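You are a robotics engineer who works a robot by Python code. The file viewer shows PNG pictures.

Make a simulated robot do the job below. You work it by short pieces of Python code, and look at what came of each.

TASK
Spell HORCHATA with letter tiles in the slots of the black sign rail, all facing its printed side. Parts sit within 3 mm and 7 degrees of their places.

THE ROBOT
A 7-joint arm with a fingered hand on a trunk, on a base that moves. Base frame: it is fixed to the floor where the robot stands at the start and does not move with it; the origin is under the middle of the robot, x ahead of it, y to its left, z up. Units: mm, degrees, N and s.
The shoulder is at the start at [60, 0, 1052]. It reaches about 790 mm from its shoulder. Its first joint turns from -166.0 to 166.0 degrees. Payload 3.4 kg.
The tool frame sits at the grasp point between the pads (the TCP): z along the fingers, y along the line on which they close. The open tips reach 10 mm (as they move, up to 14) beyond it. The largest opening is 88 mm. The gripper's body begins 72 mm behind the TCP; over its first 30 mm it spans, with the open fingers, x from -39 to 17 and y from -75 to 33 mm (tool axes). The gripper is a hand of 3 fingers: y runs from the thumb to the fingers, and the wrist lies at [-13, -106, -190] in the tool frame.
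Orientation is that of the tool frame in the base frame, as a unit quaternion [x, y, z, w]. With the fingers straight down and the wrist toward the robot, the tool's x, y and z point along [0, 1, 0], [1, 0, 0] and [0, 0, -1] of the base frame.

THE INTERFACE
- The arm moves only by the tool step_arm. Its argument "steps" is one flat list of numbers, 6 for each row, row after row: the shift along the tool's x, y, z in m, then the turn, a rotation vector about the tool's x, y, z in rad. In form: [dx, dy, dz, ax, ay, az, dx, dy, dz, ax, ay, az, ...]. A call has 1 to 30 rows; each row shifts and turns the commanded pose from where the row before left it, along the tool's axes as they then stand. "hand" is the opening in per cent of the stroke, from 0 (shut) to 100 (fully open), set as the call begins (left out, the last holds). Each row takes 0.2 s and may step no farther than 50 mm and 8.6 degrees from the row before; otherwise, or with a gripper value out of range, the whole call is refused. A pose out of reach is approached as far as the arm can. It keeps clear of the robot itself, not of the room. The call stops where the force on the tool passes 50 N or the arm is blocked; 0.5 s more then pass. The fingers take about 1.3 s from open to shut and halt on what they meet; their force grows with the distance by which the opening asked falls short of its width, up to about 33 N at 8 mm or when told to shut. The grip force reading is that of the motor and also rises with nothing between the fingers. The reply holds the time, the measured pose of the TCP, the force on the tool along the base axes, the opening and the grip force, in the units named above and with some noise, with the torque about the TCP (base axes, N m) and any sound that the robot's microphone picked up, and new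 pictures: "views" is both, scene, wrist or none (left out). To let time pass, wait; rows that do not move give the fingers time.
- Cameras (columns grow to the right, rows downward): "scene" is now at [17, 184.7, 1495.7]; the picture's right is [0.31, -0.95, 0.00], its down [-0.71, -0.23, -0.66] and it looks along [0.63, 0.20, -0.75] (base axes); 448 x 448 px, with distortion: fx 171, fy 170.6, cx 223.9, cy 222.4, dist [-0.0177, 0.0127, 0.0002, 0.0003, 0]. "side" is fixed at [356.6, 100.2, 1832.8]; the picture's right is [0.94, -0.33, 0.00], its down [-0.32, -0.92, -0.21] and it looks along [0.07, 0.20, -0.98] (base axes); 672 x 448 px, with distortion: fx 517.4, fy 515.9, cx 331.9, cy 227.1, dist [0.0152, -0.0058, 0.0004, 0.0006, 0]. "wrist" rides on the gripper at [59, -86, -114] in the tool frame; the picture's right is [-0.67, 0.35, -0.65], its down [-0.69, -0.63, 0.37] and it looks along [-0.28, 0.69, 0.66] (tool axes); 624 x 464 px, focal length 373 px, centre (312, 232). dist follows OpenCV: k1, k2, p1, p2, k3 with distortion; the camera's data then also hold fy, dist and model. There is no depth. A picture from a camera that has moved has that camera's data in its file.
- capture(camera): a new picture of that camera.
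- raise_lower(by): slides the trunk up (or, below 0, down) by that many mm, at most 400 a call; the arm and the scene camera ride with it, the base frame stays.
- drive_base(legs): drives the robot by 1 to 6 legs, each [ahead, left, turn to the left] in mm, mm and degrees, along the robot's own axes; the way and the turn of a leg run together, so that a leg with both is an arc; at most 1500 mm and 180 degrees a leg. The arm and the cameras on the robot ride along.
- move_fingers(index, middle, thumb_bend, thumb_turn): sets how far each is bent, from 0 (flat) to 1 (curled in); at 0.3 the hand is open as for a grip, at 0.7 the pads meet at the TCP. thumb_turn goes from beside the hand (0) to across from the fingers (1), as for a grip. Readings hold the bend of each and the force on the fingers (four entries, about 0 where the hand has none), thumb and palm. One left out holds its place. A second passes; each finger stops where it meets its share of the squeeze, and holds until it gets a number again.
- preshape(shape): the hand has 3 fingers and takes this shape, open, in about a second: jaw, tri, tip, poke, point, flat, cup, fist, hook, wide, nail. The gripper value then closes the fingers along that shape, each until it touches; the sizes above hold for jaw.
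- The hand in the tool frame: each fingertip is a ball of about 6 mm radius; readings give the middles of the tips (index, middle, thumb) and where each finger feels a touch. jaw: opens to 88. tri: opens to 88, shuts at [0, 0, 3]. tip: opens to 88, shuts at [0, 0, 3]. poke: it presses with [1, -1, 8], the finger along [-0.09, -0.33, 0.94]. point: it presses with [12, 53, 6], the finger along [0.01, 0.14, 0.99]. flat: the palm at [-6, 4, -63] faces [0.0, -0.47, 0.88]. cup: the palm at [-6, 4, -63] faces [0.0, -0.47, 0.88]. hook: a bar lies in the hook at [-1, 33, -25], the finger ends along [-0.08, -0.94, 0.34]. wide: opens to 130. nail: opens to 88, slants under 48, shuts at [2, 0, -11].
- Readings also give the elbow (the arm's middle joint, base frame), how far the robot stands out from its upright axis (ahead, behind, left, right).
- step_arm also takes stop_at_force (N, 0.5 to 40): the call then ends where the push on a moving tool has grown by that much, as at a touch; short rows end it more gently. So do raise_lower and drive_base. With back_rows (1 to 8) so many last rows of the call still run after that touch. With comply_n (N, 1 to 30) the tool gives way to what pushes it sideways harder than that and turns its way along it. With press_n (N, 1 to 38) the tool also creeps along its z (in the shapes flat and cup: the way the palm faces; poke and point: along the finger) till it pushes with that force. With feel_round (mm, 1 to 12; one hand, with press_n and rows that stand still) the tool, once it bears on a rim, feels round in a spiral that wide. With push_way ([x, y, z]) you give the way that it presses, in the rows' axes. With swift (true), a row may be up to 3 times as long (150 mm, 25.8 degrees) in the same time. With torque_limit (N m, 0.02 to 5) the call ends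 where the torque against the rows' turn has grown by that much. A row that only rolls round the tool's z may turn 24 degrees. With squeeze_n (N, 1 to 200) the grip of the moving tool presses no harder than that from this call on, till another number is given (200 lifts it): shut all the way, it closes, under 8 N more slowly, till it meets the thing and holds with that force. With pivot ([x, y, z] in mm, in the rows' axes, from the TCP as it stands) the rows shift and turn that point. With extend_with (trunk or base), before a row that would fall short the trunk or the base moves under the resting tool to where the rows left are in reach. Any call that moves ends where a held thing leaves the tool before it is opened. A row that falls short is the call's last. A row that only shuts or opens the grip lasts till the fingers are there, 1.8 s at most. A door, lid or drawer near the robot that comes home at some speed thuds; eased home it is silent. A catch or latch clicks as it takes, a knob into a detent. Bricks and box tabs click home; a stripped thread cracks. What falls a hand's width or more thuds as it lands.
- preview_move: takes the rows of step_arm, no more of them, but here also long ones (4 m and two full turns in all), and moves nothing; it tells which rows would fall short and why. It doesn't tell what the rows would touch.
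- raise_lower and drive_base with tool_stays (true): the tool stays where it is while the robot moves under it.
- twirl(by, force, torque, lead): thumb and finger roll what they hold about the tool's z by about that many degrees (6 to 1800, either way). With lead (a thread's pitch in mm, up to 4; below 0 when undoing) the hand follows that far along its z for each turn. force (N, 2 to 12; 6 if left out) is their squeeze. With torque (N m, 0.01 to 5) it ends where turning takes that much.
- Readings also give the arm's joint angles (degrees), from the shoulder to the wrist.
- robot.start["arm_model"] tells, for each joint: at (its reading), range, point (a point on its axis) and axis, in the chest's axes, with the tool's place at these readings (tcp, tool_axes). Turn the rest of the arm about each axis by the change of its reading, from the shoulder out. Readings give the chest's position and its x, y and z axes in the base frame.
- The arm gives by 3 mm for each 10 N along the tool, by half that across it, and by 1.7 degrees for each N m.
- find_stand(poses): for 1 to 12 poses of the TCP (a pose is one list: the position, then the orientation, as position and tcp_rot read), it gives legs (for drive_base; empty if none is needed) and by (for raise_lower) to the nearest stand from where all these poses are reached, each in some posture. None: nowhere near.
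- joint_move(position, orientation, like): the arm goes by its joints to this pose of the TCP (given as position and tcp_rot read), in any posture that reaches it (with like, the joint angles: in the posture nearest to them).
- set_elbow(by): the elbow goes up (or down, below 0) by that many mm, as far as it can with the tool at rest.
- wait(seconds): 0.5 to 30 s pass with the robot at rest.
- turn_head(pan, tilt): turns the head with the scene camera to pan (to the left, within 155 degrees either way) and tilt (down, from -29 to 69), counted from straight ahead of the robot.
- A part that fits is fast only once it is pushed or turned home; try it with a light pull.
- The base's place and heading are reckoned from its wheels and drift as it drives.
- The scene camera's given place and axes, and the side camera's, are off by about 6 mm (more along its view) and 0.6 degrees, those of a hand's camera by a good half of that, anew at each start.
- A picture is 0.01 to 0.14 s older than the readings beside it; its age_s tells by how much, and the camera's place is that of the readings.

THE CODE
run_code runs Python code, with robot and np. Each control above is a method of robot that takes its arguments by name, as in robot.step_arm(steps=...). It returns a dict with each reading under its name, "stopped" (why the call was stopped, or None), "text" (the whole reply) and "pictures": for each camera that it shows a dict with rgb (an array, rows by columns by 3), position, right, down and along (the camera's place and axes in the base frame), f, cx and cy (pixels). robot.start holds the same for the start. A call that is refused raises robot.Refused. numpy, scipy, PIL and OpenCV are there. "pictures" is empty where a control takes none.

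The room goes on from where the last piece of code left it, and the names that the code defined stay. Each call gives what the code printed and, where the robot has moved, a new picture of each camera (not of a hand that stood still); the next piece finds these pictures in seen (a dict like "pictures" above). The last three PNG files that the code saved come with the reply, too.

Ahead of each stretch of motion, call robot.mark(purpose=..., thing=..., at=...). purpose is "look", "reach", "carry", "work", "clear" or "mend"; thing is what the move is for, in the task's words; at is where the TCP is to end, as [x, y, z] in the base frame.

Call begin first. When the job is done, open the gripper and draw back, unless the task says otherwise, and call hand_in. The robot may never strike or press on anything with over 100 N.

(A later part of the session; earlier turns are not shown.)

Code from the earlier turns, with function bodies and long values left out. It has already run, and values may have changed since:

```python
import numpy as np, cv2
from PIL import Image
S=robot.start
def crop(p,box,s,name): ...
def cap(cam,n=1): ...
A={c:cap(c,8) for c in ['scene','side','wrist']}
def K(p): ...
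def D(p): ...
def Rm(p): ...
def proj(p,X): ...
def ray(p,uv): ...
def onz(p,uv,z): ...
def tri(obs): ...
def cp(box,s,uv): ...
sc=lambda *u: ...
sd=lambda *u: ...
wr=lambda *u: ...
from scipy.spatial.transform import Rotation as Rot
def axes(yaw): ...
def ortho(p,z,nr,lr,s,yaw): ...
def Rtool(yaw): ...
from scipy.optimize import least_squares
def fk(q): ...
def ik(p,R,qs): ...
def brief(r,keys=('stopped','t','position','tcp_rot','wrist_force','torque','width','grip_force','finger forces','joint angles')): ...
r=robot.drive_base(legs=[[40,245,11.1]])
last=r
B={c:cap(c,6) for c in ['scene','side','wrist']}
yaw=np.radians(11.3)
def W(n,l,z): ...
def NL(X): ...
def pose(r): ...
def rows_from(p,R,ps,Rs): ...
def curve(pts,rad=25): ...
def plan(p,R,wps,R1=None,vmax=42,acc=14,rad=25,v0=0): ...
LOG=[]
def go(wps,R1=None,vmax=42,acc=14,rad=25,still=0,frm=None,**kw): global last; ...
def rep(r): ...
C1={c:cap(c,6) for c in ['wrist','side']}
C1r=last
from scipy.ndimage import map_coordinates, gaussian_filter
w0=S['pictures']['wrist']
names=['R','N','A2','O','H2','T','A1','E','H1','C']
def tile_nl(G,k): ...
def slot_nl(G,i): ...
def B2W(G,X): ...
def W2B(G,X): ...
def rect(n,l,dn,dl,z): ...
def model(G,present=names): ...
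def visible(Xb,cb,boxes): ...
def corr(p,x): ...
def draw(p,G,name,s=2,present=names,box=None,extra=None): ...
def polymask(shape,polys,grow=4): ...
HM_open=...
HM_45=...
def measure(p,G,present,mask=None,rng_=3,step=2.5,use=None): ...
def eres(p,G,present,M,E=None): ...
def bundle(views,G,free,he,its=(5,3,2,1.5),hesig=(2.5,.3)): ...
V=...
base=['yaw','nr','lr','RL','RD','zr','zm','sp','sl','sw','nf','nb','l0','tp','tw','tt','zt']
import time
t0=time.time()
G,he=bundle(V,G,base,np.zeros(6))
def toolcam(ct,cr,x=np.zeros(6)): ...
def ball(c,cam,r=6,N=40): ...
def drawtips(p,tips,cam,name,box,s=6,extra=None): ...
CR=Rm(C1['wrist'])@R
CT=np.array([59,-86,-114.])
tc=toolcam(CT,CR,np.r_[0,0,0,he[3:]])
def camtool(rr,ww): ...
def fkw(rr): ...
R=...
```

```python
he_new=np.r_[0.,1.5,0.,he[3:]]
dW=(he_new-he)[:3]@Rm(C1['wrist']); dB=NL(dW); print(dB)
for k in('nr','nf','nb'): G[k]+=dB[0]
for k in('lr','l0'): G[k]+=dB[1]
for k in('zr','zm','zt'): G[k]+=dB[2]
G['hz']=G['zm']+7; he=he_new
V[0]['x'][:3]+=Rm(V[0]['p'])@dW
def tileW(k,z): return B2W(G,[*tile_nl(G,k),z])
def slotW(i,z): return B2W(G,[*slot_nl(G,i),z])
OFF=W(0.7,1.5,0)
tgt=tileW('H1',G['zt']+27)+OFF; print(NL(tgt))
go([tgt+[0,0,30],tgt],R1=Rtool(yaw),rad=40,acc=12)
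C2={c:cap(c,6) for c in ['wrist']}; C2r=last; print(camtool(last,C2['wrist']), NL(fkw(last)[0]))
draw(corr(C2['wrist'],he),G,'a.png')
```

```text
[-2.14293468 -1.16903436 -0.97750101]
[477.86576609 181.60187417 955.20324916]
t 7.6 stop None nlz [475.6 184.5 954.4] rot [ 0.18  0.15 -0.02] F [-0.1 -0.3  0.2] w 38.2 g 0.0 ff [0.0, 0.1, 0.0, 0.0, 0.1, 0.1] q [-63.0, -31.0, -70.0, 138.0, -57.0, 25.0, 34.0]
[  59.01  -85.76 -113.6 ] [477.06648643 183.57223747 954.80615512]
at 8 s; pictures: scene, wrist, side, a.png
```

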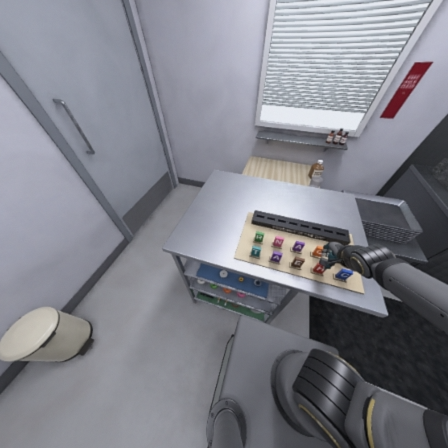

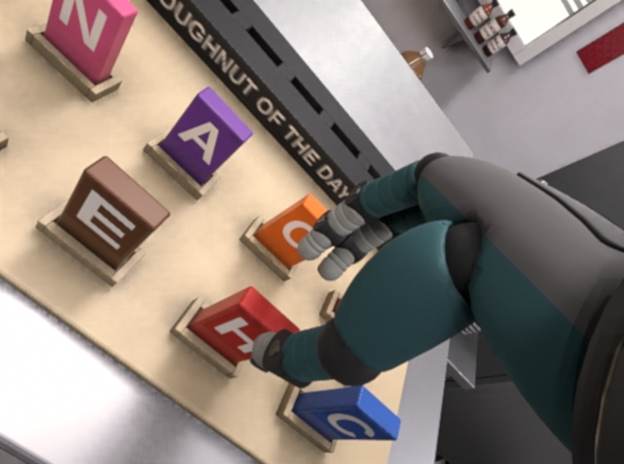

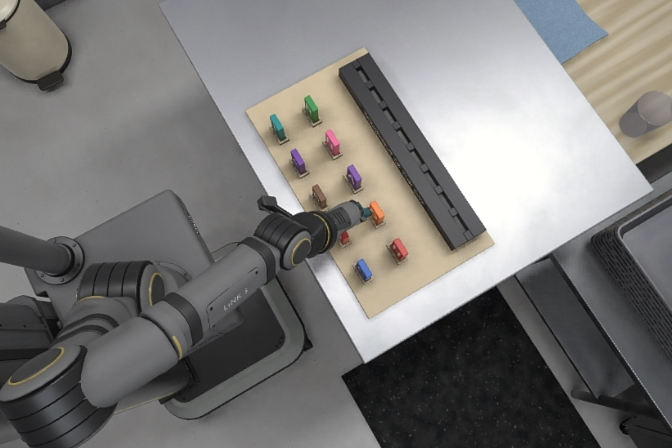

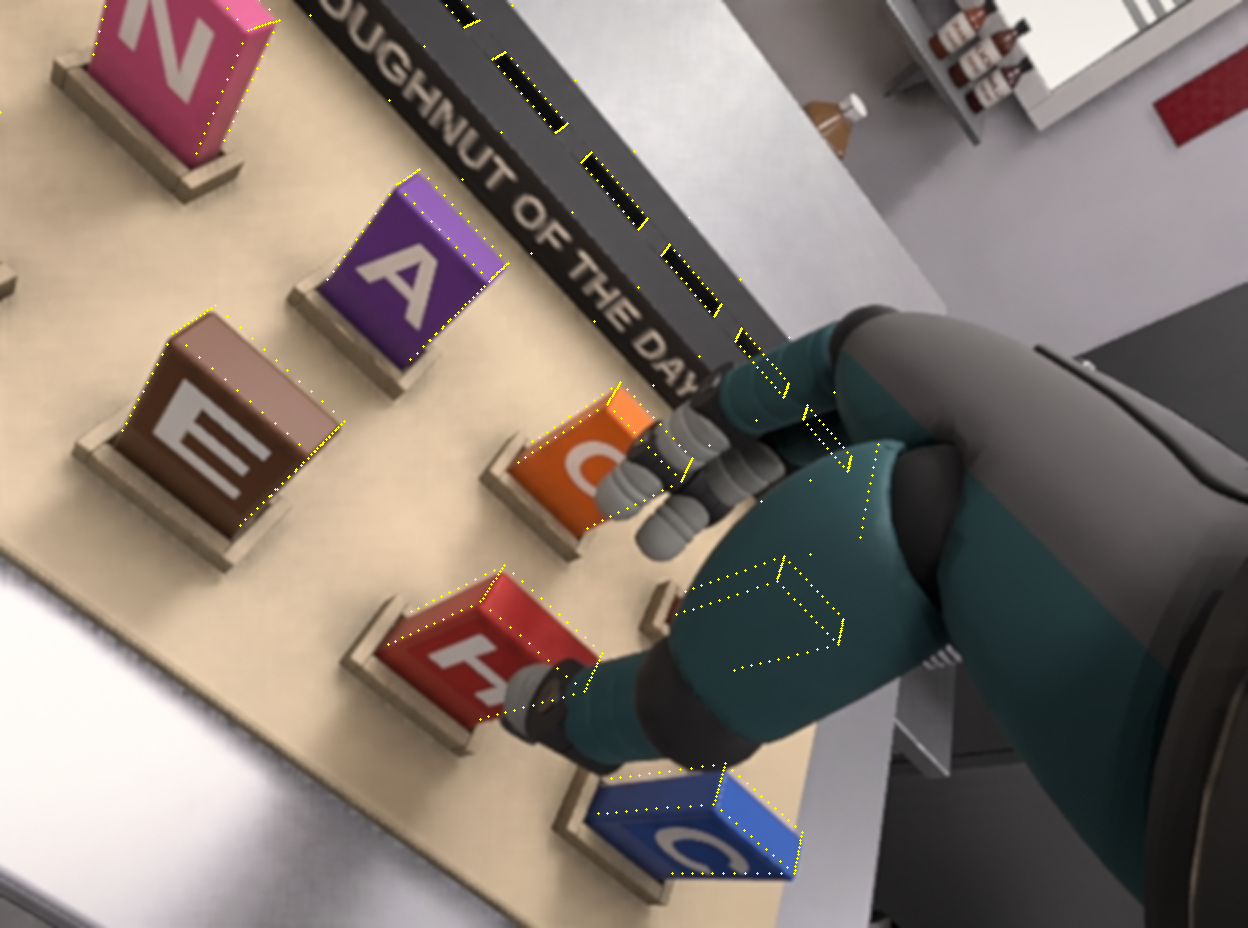

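```python
V.append(dict(name='wC2',p=C2['wrist'],w=1,x=np.zeros(6),sig=(.5,.07),present=names,mask=HM_45))
def bundle(views,G,free,he,its=(3,2,1.5),he0=np.array([0,1.5,0,0,0,0.]),hesig=np.array([.5,.5,1.5,.3,.3,.3])):
    G=dict(G)
    for rg in its:
        for v in views:
            v['M']=measure(corr(v['p'],v['x']+(he if v['w'] else 0)),G,v['present'],v.get('mask'),rg)
        x0=np.r_[[G[k] for k in free],he,np.concatenate([v['x'] for v in views])]; nf=len(free)
        def f(x):
            g=dict(G); g.update(zip(free,x[:nf])); h=x[nf:nf+6]; r=[(h-he0)/hesig]
            r.append([g[k]/.3 for k in free if k[:2] in('dn','dl')])
            for i,v in enumerate(views):
                xv=x[nf+6+6*i:nf+12+6*i]; r.append(xv/np.repeat(v['sig'],3))
                e=eres(corr(v['p'],xv+(h if v['w'] else 0)),g,v['present'],v['M'])/.35
                r.append(np.sign(e)*np.sqrt(np.log1p(e*e))*.5)
            return np.concatenate(r)
        s=least_squares(f,x0,method='lm',max_nfev=12*len(x0)); x=s.x; G.update(zip(free,x[:nf])); he=x[nf:nf+6]
        for i,v in enumerate(views): v['x']=x[nf+6+6*i:nf+12+6*i]
    for v in views:
        e=eres(corr(v['p'],v['x']+(he if v['w'] else 0)),G,v['present'],v['M']); print(v['name'],len(e),'med',np.median(abs(e)).round(2),v['x'].round(2))
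    print('he',he.round(2)); print({k:round(float(G[k]),2) for k in free})
    return G,he
G,he=bundle(V,G,base+['dn'+k for k in names]+['dl'+k for k in names],he)
pc=corr(V[-1]['p'],V[-1]['x']+he)
draw(pc,G,'a.png',5,box=(150,0,400,200)); draw(pc,G,'b.png',4,box=(10,130,330,400))
im=np.clip(255*(C2['wrist']['f32']/140.)**.7,0,255).astype(np.uint8); crop(im,(215,0,385,170),7,'c.png')
```

```text
side 512 med 0.18 [-6.99 10.91  6.59 -0.51 -0.32 -0.06]
wA 614 med 0.24 [ 1.53  0.04 -0.66  0.19  0.09  0.04]
wB 39 med 0.17 [ 0.69 -0.18 -0.4  -0.05 -0.08  0.  ]
wC1 694 med 0.18 [-0.04  0.22 -0.12  0.04  0.04 -0.  ]
wC2 732 med 0.19 [-0.14 -0.23  0.25  0.01  0.    0.  ]
he [0.03 1.45 0.06 0.48 0.17 0.07]
{'yaw': 11.16, 'nr': 674.09, 'lr': 258.56, 'RL': 417.08, 'RD': 68.89, 'zr': 898.32, 'zm': 870.0, 'sp': 49.74, 'sl': 35.04, 'sw': 11.2, 'nf': 475.45, 'nb': 549.95, 'l0': 258.73, 'tp': 79.38, 'tw': 32.94, 'tt': 10.91, 'zt': 928.17, 'dnR': -0.12, 'dnN': 0.11, 'dnA2': -0.04, 'dnO': 0.05, 'dnH2': 0.0, 'dnT': 0.03, 'dnA1': 0.21, 'dnE': 0.17, 'dnH1': -0.19, 'dnC': -0.21, 'dlR': -0.07, 'dlN': 0.06, 'dlA2': -0.1, 'dlO': -0.02, 'dlH2': 0.01, 'dlT': 0.06, 'dlA1': 0.04, 'dlE': -0.02, 'dlH1': -0.04, 'dlC': 0.07}
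at 8 s; pictures: a.png, b.png, c.png
```

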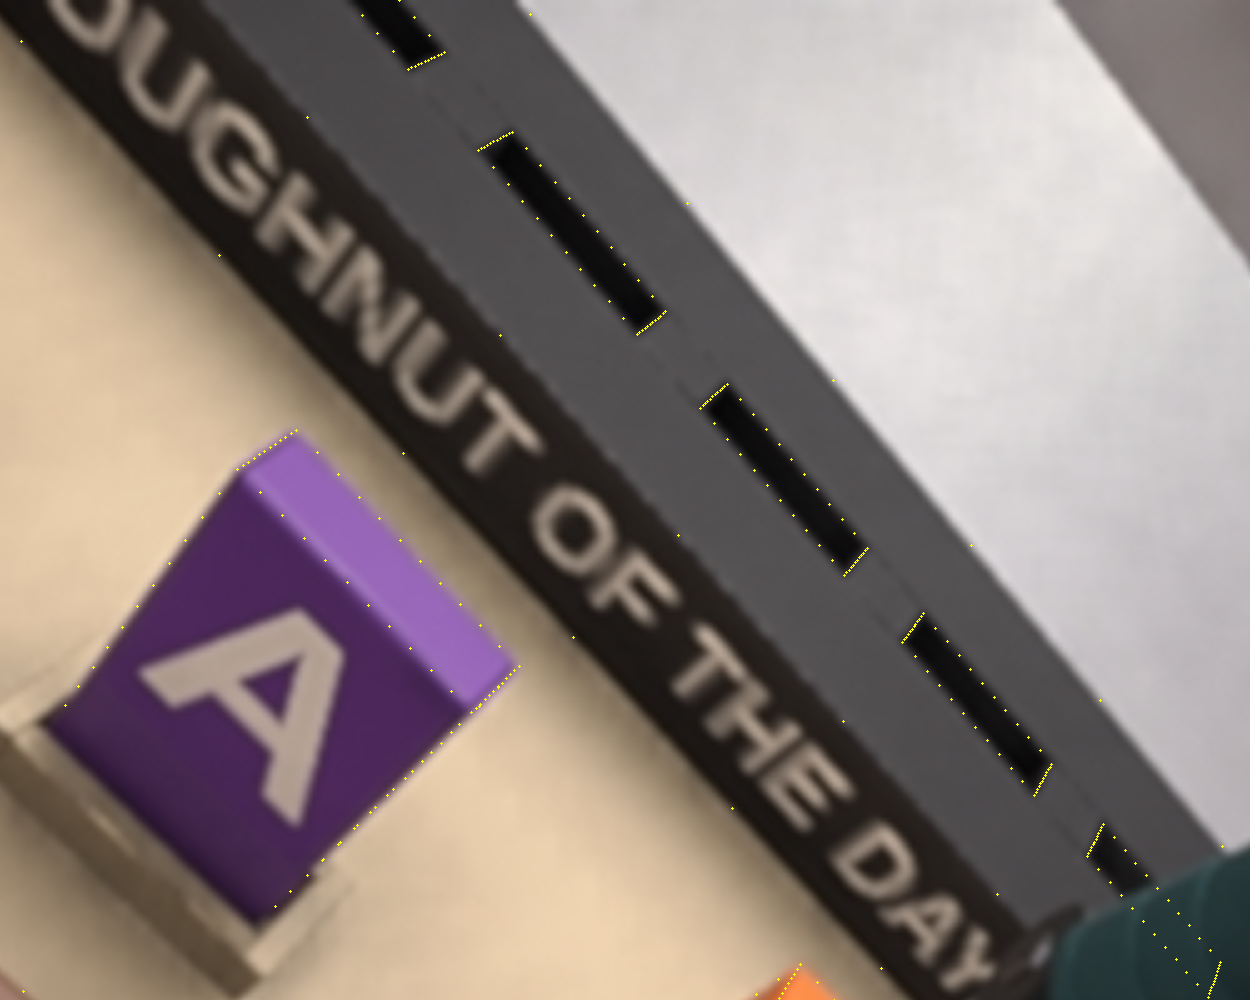

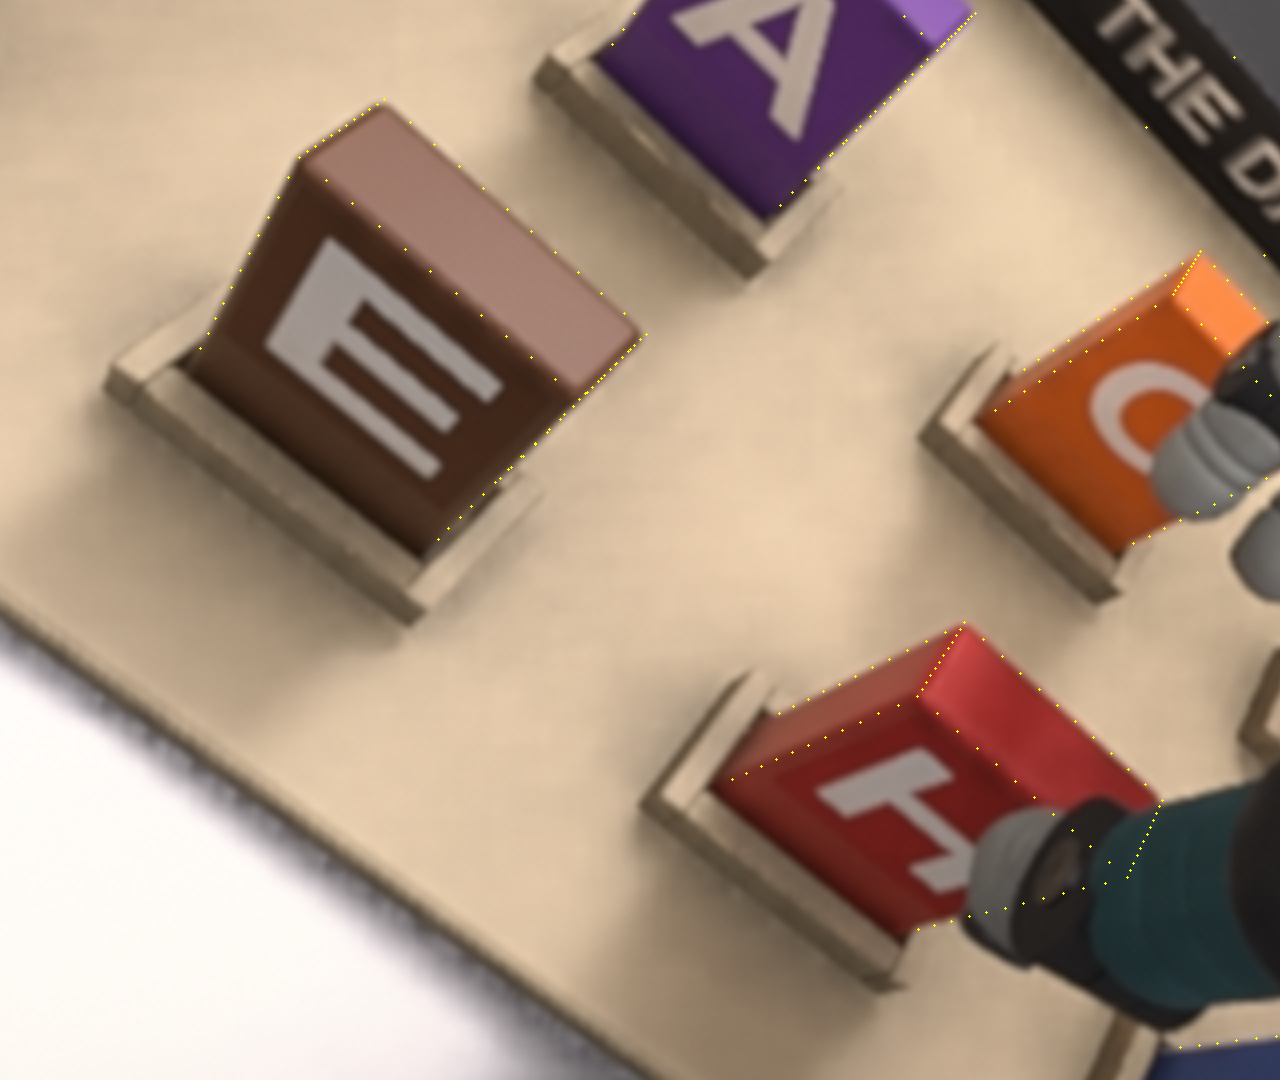

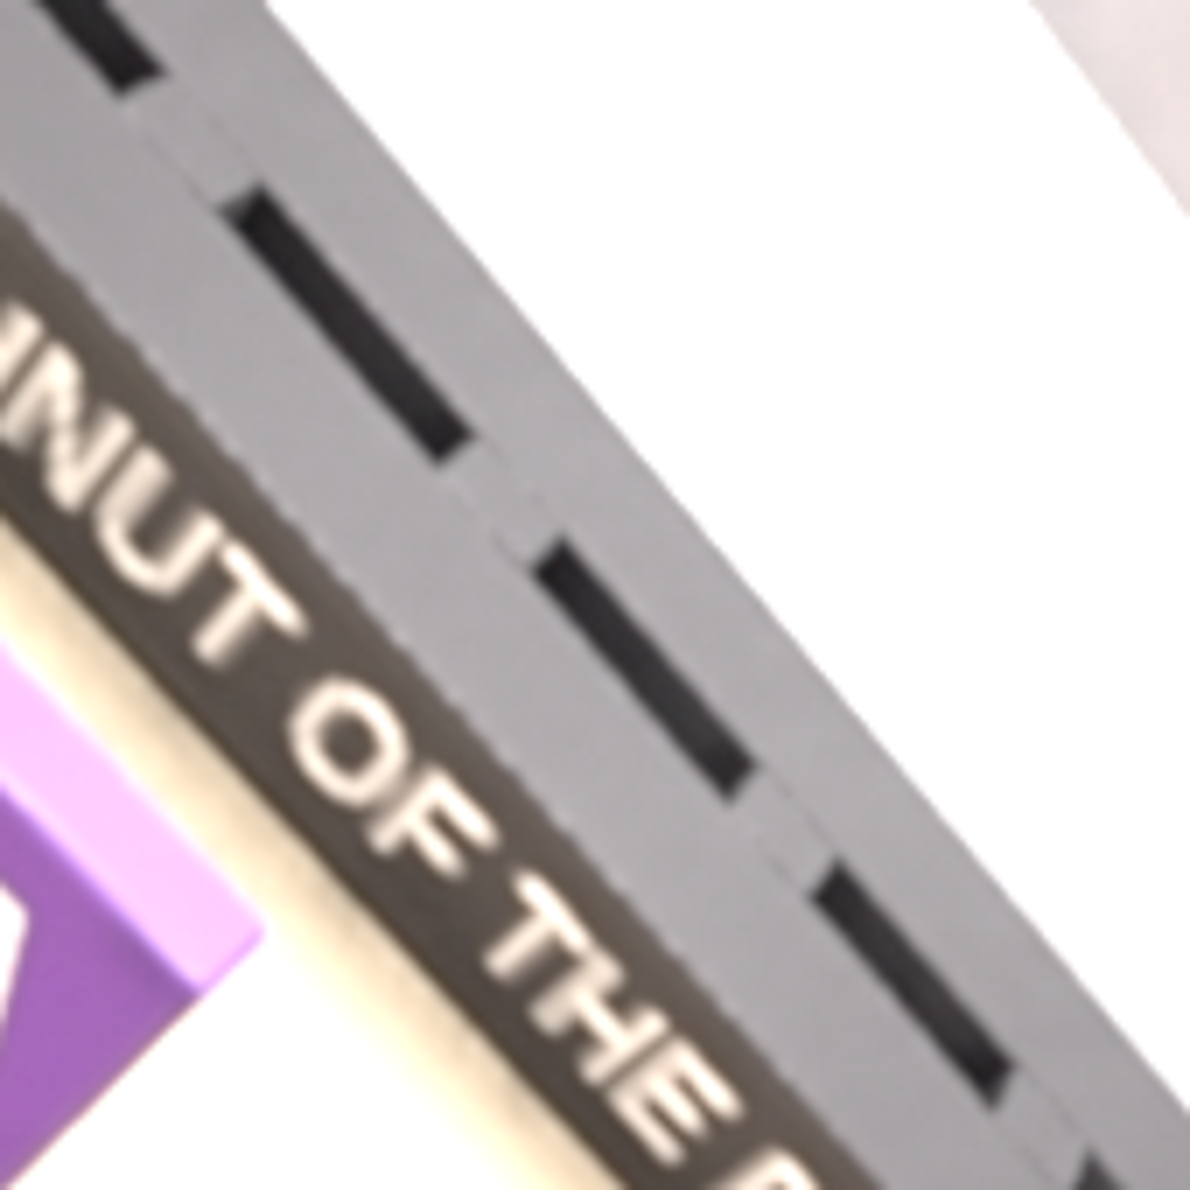

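```python
CT=np.array([59,-86,-113.8])
CR=np.mean([Rm(ww)@pose(rr)[1] for rr,ww in [(S,w0),(r,B['wrist']),(C1r,C1['wrist']),(C2r,C2['wrist'])]],0); u_,_,v_=np.linalg.svd(CR); CR=u_@v_
TC=toolcam(CT,CR,he)
def tool_of(pc):
    R=Rm(pc).T@Rm(TC); u_,_,v_=np.linalg.svd(R); R=u_@v_
    return pc['position']-R@TC['position'],R
RT=Rtool(np.radians(G['yaw']))
def eul(R): return NL(np.degrees(Rot.from_matrix(R@RT.T).as_rotvec()))
present=list(names)
p,R=tool_of(pc); print(NL(p),eul(R))
ZG=G['zt']-12
tgt=tileW('H1',ZG)+OFF; print(NL(tgt))
go([tgt+[0,0,15],tgt],R1=RT,frm=(p,R),rad=15,acc=8)
w=cap('wrist',3); pcw=corr(w,he); p,R=tool_of(pcw); print('cam tool',NL(p).round(1),eul(R).round(2))
draw(pcw,G,'a.png'); G1pre=w
```

```text
[476.18174279 184.60390708 954.152341  ] [0.13747519 0.08873446 0.12639786]
[475.76621926 181.11915788 916.17236178]
t 9.0 stop None nlz [476.3 182.3 918.1] rot [ 0.25  0.06 -0.02] F [ 0.3 -0.5  0. ] w 38.2 g 0.1 ff [0.1, 0.1, 0.0, 0.1, 0.1, 0.1] q [-69.0, -22.0, -80.0, 140.0, -59.0, 12.0, 37.0]
cam tool [477.4 182.2 918. ] [0.17 0.05 0.18]
at 9 s; pictures: scene, wrist, side, a.png
```

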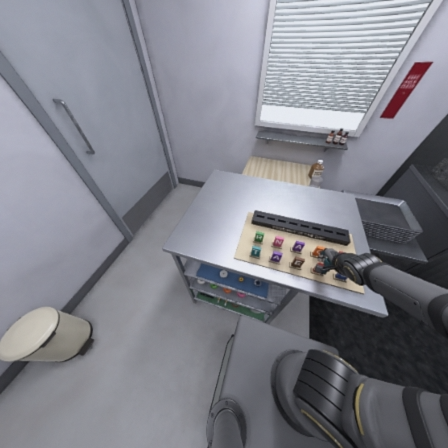

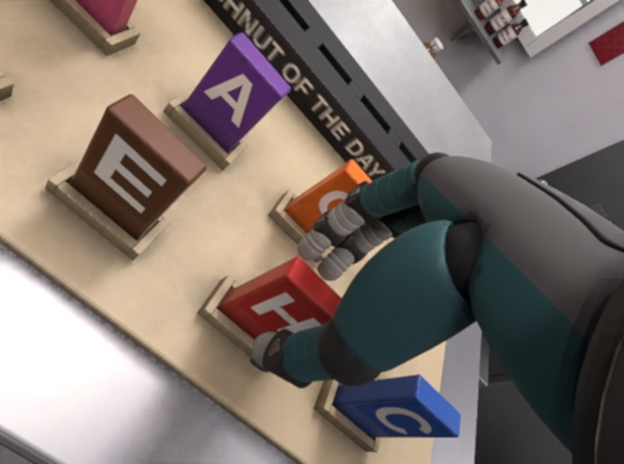

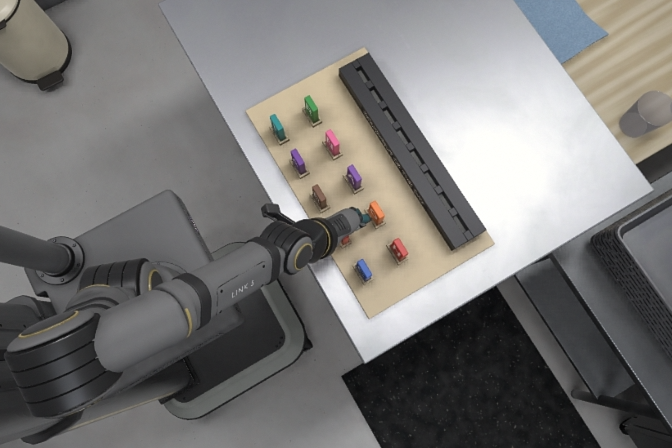

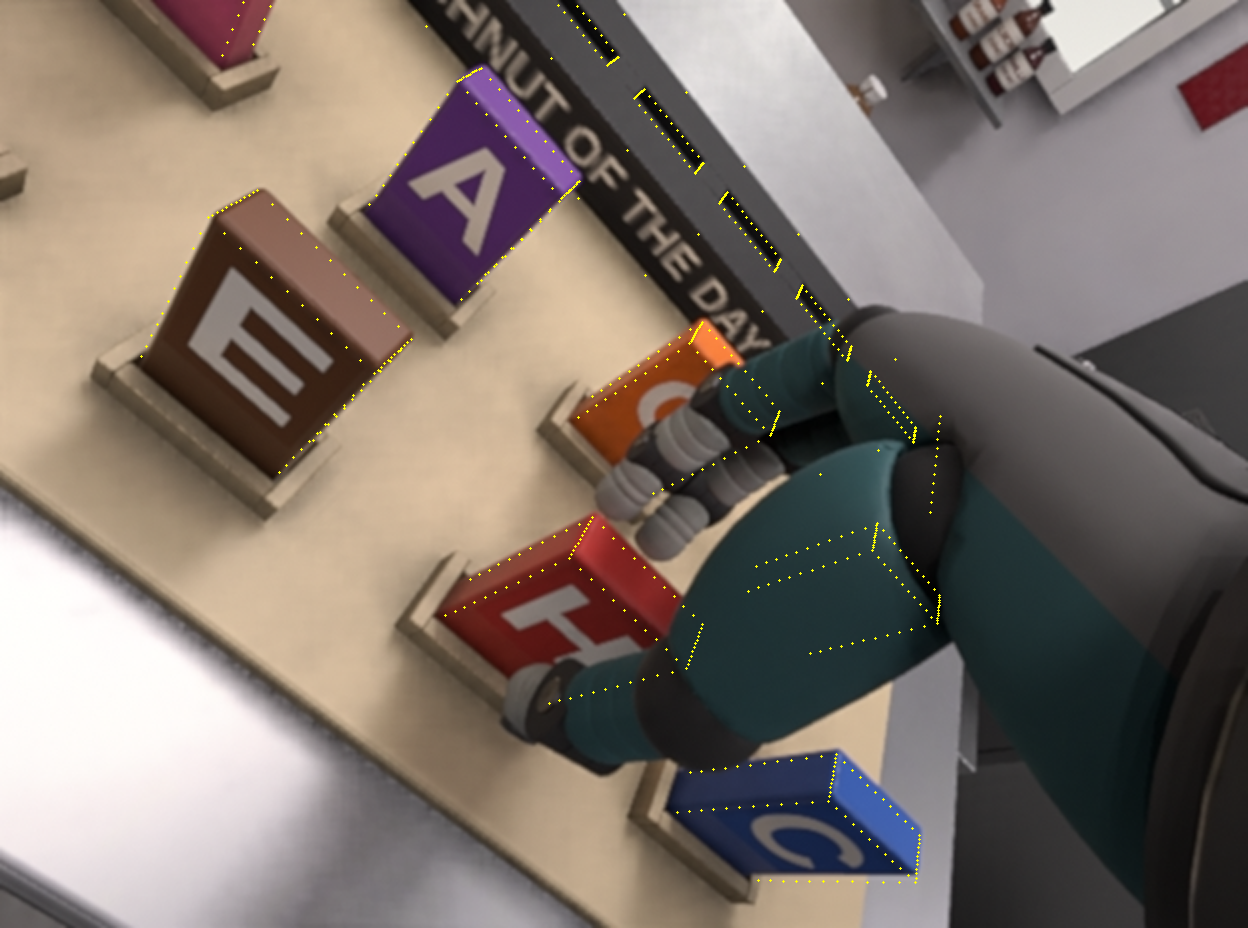

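```python
def locate(w,mask,its=(3,2,1.5),sig=(1.2,.1),use=None,pres=None):
    pres=present if pres is None else pres
    x=np.zeros(6); E=model(G,pres)[0]
    for rg in its:
        M=measure(corr(w,x+he),G,pres,mask,rg,use=use)
        def f(x):
            e=eres(corr(w,x+he),G,pres,M,E)/.35
            return np.r_[x/np.repeat(sig,3),np.sign(e)*np.sqrt(np.log1p(e*e))*.5]
        x=least_squares(f,x,method='lm').x
    pc=corr(w,x+he); e=eres(pc,G,pres,M,E); p,R=tool_of(pc)
    print('locate N',len(M),'med',np.median(abs(e)).round(2),'x',x.round(2),'tool',NL(p).round(2),eul(R).round(2))
    return pc,p,R
pc,p,R=locate(G1pre,HM_45)
V.append(dict(name='wG1',p=G1pre,w=1,x=np.zeros(6),sig=(.5,.07),present=list(names),mask=HM_45))
d=tgt-p; print(NL(d))
st=list(R.T@d/1000)+[0,0,0]+[0.]*6*4
last=robot.step_arm(steps=[float(x) for x in st],hand=0,squeeze_n=20); LOG.append(last); print(last['text']); rep(last)
w=cap('wrist',4); G1=w; draw(corr(w,he),G,'a.png',4,box=(150,180,420,420))
```

```text
locate N 749 med 0.25 x [-0.58  0.77 -0.95  0.11  0.01 -0.06] tool [475.84 182.14 917.83] [0.17 0.11 0.08]
[-0.07642865 -1.01773991 -1.6541205 ]
t: 10.6
position: [430.9, 271.8, 916.8]
tcp_rot: [0.634, 0.773, 0.001, -0.002]
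wrist_force: [1.1, -0.1, 0.4]
mean force: [0.07, -0.03, 0.14]
torque: [0.02, 0.01, 0.01]
width: 6.3
grip_force: 3.0
shape: jaw
bend: [0.65, 0.66, 0.66, 1.0]
finger forces: [0.8, 0.7, 0.0, 0.1, 1.4, 0.0]
fingertips: [[5.4, 9.5, 4.0], [-9.3, 10.5, 4.2], [0.6, -11.7, 2.7]]
touch: [[5.5, 5.4, 3.9], [-8.1, 5.4, 4.2], [-0.2, -7.4, 2.8]]
joint angles: [-69.5, -21.6, -81.0, 140.4, -58.7, 12.1, 36.6]
elbow: [93.0, 162.6, 1293.5]
joints allow a turn about the tool's z of: [220.0, -210.0]
trunk travel left (down, up): [-525.0, 65.0]
robot x, y, heading: [14.7, 245.9, 11.0]
stands out: [455.0, 263.0, 258.0, 281.0]
chest position: [15.7, 246.6, 1051.7]
chest axes: [[0.9819, 0.1892, 0.0006], [-0.1892, 0.9819, -0.0003], [-0.0007, 0.0002, 1.0]]
head pan, tilt: [17.9, 48.4]
t 10.6 stop None nlz [475.8 182.1 916.8] rot [ 0.25  0.06 -0.02] F [ 1.1 -0.3  0.4] w 6.3 g 3.0 ff [0.8, 0.7, 0.0, 0.1, 1.4, 0.0] q [-70.0, -22.0, -81.0, 140.0, -59.0, 12.0, 37.0]
at 11 s; pictures: scene, wrist, side, a.png
```

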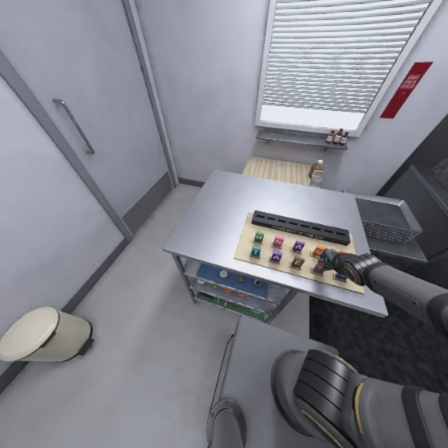

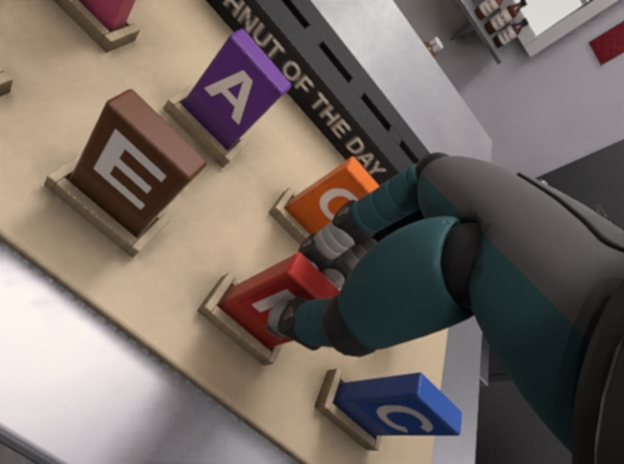

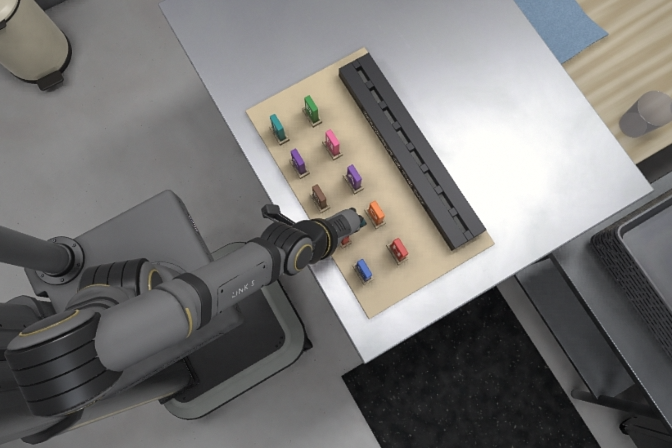

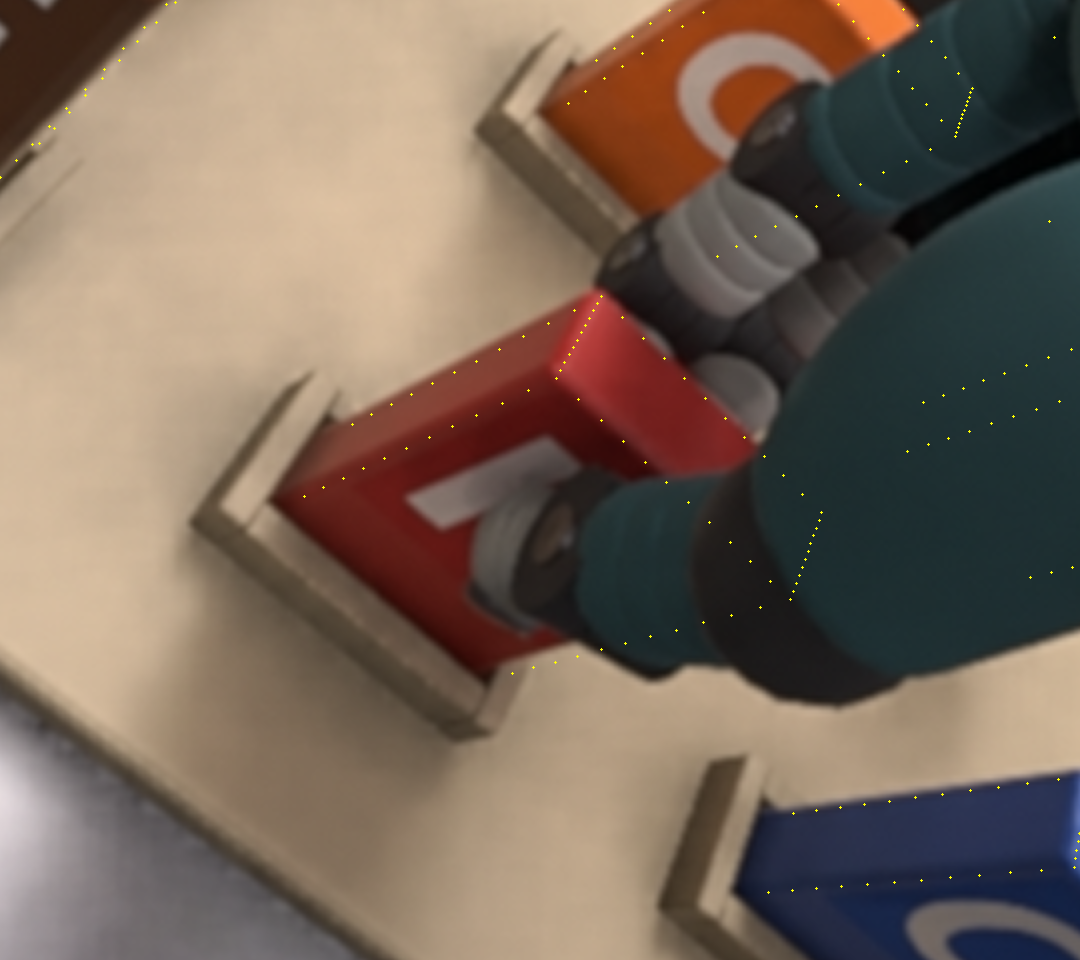

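```python
HM_c=polymask((464,624),[[(300,250),(305,238),(332,220),(345,200),(420,158),(435,150),(500,160),(624,200),(624,464),(540,464),(470,322),(375,352),(355,357),(330,347),(312,351),(292,340),(277,338),(266,326),(270,308),(285,297),(318,298),(338,292),(312,266)]],3)
pc,p,R=locate(G1,HM_c)
print('tile top centre in tool',R.T@(tileW('H1',G['zt'])-p))
TH=G['zt']-G['zm']
ZC=G['zt']+13+(p[2]-G['zm'])
grip_off=p-tileW('H1',G['zm'])
tgt=slotW(0,G['zr']+9)+grip_off
robot.mark(purpose='carry',thing='letter tile H',at=(slotW(0,G['zm'])+grip_off).round().tolist())
present.remove('H1')
go([np.r_[p[:2],ZC+4],np.r_[tgt[:2],ZC+4],tgt],R1=RT,frm=(p,R),rad=[22,38],acc=12,vmax=44)
print(NL(tgt)); print(last['text'])
H1=cap('wrist',5); pc,p,R=locate(H1,HM_c); draw(pc,G,'a.png',4,present=present,box=(130,130,420,400))
```

```text
locate N 769 med 0.28 x [ 0.72  0.38 -0.69  0.09 -0.   -0.05] tool [475.47 181.15 916.57] [0.19 0.09 0.09]
tile top centre in tool [ -1.49272427  -0.42399917 -11.61043372]
t 14.8 stop None nlz [674.4 433.4 954.7] rot [ 0.07 -0.09 -0.1 ] F [ 0.6 -0.3  0.3] w 4.4 g 20.1 ff [14.0, 7.0, 0.1, 0.0, 21.0, 0.1] q [-164.0, -55.0, -115.0, 78.0, -83.0, 56.0, 62.0]
[674.94602826 433.97892255 953.87778941]
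t: 14.8
position: [576.4, 557.1, 954.7]
tcp_rot: [0.635, 0.773, 0.001, 0.0]
wrist_force: [0.7, -0.2, 0.3]
torque: [-0.02, 0.01, -0.02]
width: 4.4
grip_force: 20.1
shape: jaw
bend: [0.67, 0.67, 0.67, 1.0]
finger forces: [14.0, 7.0, 0.1, 0.0, 21.0, 0.1]
fingertips: [[6.4, 8.1, 4.1], [-9.1, 9.8, 3.4], [0.8, -9.9, 3.2]]
touch: [[6.0, 5.2, 4.3], [-8.2, 6.1, 2.9], [-0.2, -7.4, 3.2]]
joint angles: [-163.9, -54.9, -114.7, 77.8, -82.6, 56.0, 62.4]
elbow: [296.6, 268.2, 1188.2]
joints allow a turn about the tool's z of: [10.0, -70.0]
trunk travel left (down, up): [-525.0, 65.0]
robot x, y, heading: [14.7, 245.9, 11.0]
stands out: [652.0, 263.0, 275.0, 281.0]
chest position: [15.3, 248.1, 1051.2]
chest axes: [[0.9819, 0.1892, -0.0001], [-0.1892, 0.9819, -0.0007], [-0.0001, 0.0007, 1.0]]
head pan, tilt: [17.9, 48.4]
locate N 242 med 0.48 x [ 0.49 -0.13  1.37  0.05  0.02 -0.04] tool [673.94 431.9  955.37] [ 0.06 -0.04  0.12]
at 15 s; pictures: scene, wrist, side, a.png
```

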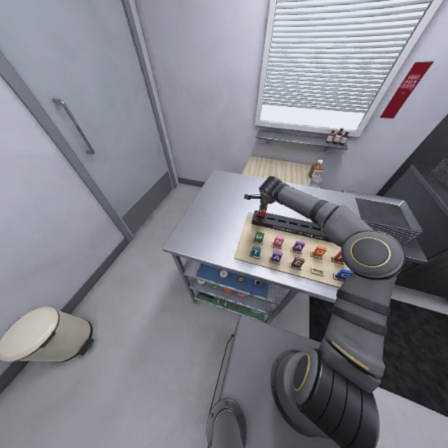

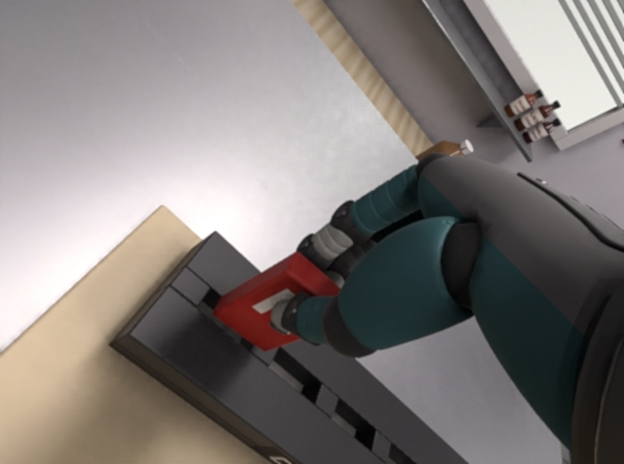

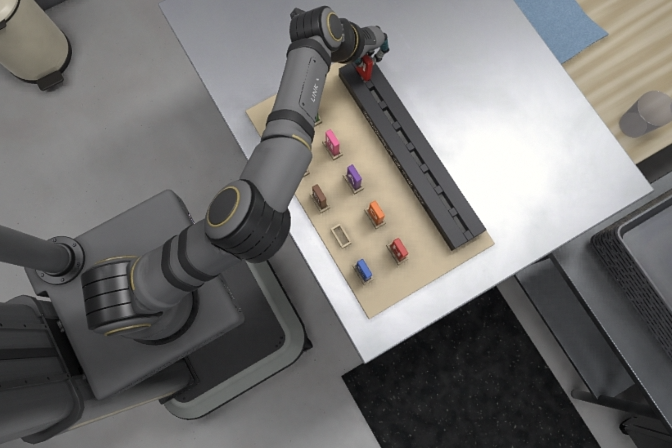

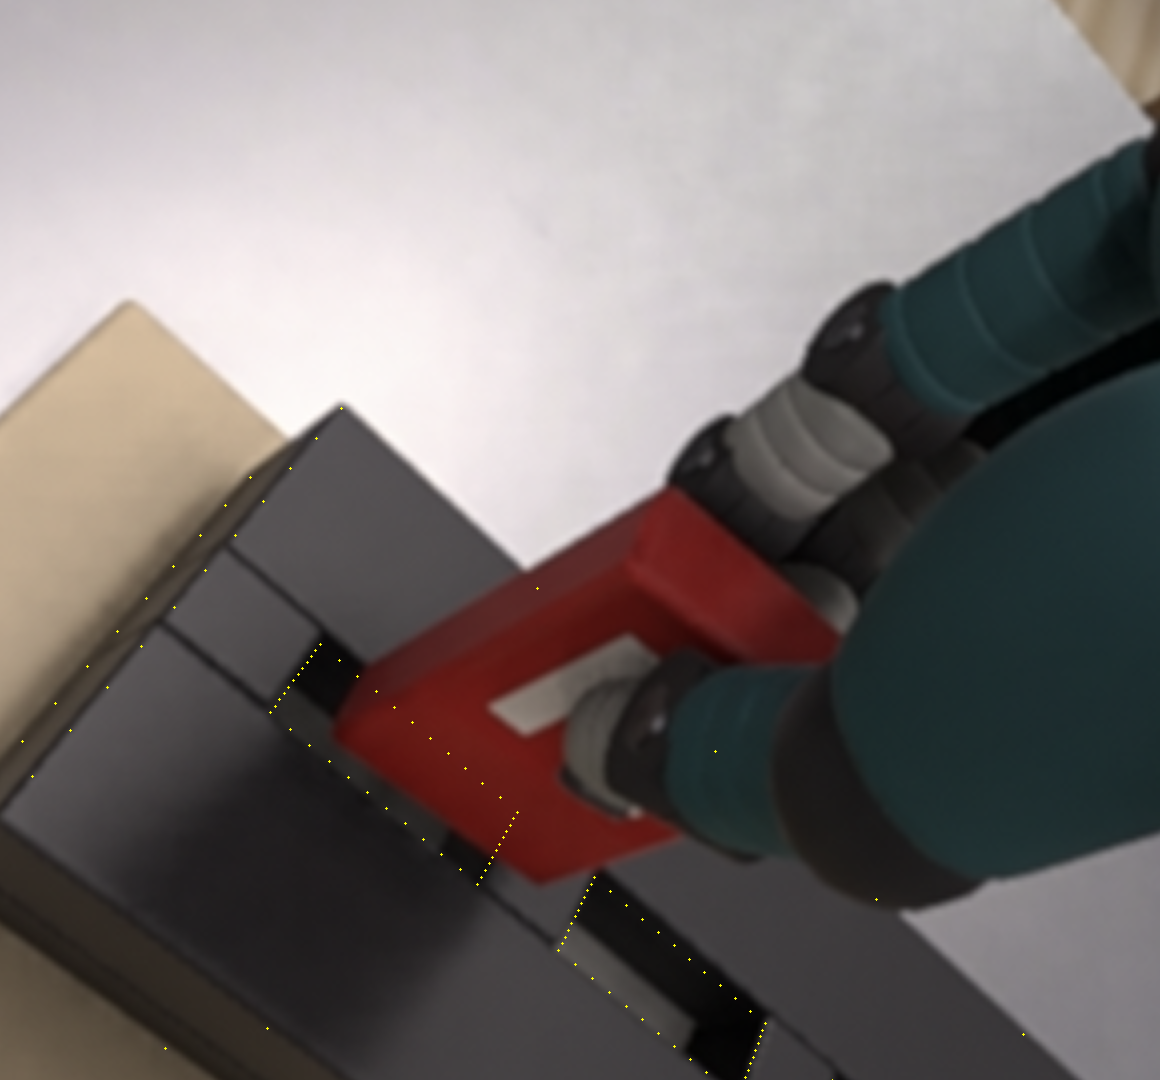

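```python
def boxedges(w_,t_,h_):
    # tile frame = tool axes, origin at top centre, z down
    c=[(w_/2,-t_/2),(-w_/2,-t_/2),(-w_/2,t_/2),(w_/2,t_/2)]
    E=[]
    for i in range(4):
        a,b=c[i],c[(i+1)%4]; E+=[((*a,0),(*b,0)),((*a,h_),(*b,h_)),((*a,0),(*a,h_))]
    return np.array(E,float)
def edge_search(img,u,nn,d,rng_,thr=3):
    ds=np.arange(-rng_-1,rng_+1.01,.25); pr=0
    for o in(-.8,0,.8):
        q=u+ds[:,None]*nn+o*d; pr=pr+np.stack([map_coordinates(img[...,c],[q[:,1],q[:,0]],order=1) for c in range(3)],-1)/3
    g=np.linalg.norm(pr[4:]-pr[:-4],axis=1); x=ds[2:-2]
    pk=[i for i in range(1,len(g)-1) if g[i]>=g[i-1] and g[i]>g[i+1] and g[i]>thr]
    if not pk: return None
    i=max(pk,key=lambda i:g[i]**.5*np.exp(-.5*(x[i]/(rng_*.8))**2))
    return x[i]+.25*.5*(g[i-1]-g[i+1])/(g[i-1]-2*g[i]+g[i+1]-1e-9)
def tileX(y,X): return X@Rot.from_rotvec(np.radians(y[3:6])).as_matrix().T+y[:3]
def fit_held(w,y0,sig=np.array([.7,.7,.7,2,2,2.]),hfree=False,its=(5,3,2,1.5),mask=None):
    mask=HM_c if mask is None else mask
    img=np.stack([gaussian_filter(w['f32'][...,c],.6) for c in range(3)],-1); y=np.r_[y0,TH]
    for rg in its:
        E=boxedges(G['tw'],G['tt'],1.); M=[]
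        Rt=Rot.from_rotvec(np.radians(y[3:6])).as_matrix(); cb=Rt.T@(TC['position']-y[:3]); sc_=np.array([1,1,y[6]])
        for j,(a,b) in enumerate(E):
            L=np.linalg.norm((b-a)*sc_); t=np.linspace(2/L,1-2/L,int(L/1.2)); X=a+(b-a)*t[:,None]
            ok=visible(X*sc_,cb,[(0,0,G['tw'],G['tt'],0,y[6])])
            for Xi in X[ok]:
                u,u2=proj(TC,tileX(y,np.array([Xi,Xi+(b-a)/L])*sc_)); d=(u2-u)/np.linalg.norm(u2-u); nn=np.array([-d[1],d[0]])
                if mask[int(u[1]),int(u[0])]: continue
                o=edge_search(img,u,nn,d,rg)
                if o is not None: M.append((*Xi,*(u+o*nn),*nn,j))
        M=np.array(M)
        res=lambda y:((proj(TC,tileX(y,M[:,:3]*[1,1,y[6]]))-M[:,3:5])*M[:,5:7]).sum(1)
        def f(y):
            e=res(y)/.4; return np.r_[(y[:6]-y0)/sig,(y[6]-TH)/(4 if hfree else .01),np.sign(e)*np.sqrt(np.log1p(e*e))*.5]
        y=least_squares(f,y,method='lm').x
    e=res(y); print('held',y.round(2),'N',len(M),'med',np.median(abs(e)).round(2),{int(j):round(float(np.median(e[M[:,7]==j])),2) for j in set(M[:,7])},'bottom',tileX(y,np.array([0,0,y[6]])).round(2))
    return y
def show(w,name,pts,box=(150,200,380,400),s=6,gam=.6):
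    im=(255*(np.clip(w['f32'],0,255)/255)**gam).astype(np.uint8)
    im=cv2.resize(im[box[1]:box[3],box[0]:box[2]],None,fx=s,fy=s,interpolation=cv2.INTER_CUBIC)
    for U,col in pts:
        for u in (U-box[:2]+.5)*s-.5:
            if abs(u).max()<1e4: cv2.circle(im,tuple(np.round(u).astype(int).tolist()),1,col,-1)
    Image.fromarray(im).save(name)
def dense(E,st=1.5): return np.concatenate([np.linspace(a,b,int(np.linalg.norm(np.subtract(b,a))/st)+2) for a,b in E])
def heldpts(y):
    X=dense(boxedges(G['tw'],G['tt'],y[6])); Rt=Rot.from_rotvec(np.radians(y[3:6])).as_matrix()
    X=X[visible(X,Rt.T@(TC['position']-y[:3]),[(0,0,G['tw'],G['tt'],0,y[6])])]; return proj(TC,tileX(y,X))
Y0=np.array([-1.5,-.45,-11.6,0,0,0])
y=fit_held(H1,Y0,hfree=True)
show(H1,'a.png',[(heldpts(y),(0,255,255))]); show(H1,'b.png',[],box=(90,210,420,464),s=4)
```

```text
held [ -0.9    0.48 -11.56  -0.57  -3.07  -0.5   63.32] N 171 med 0.27 {0: 0.09, 1: 0.13, 2: -0.11, 5: -0.01, 9: -0.48, 10: -0.46, 11: 0.16} bottom [-4.29  1.12 51.67]
at 15 s; pictures: a.png, b.png
```

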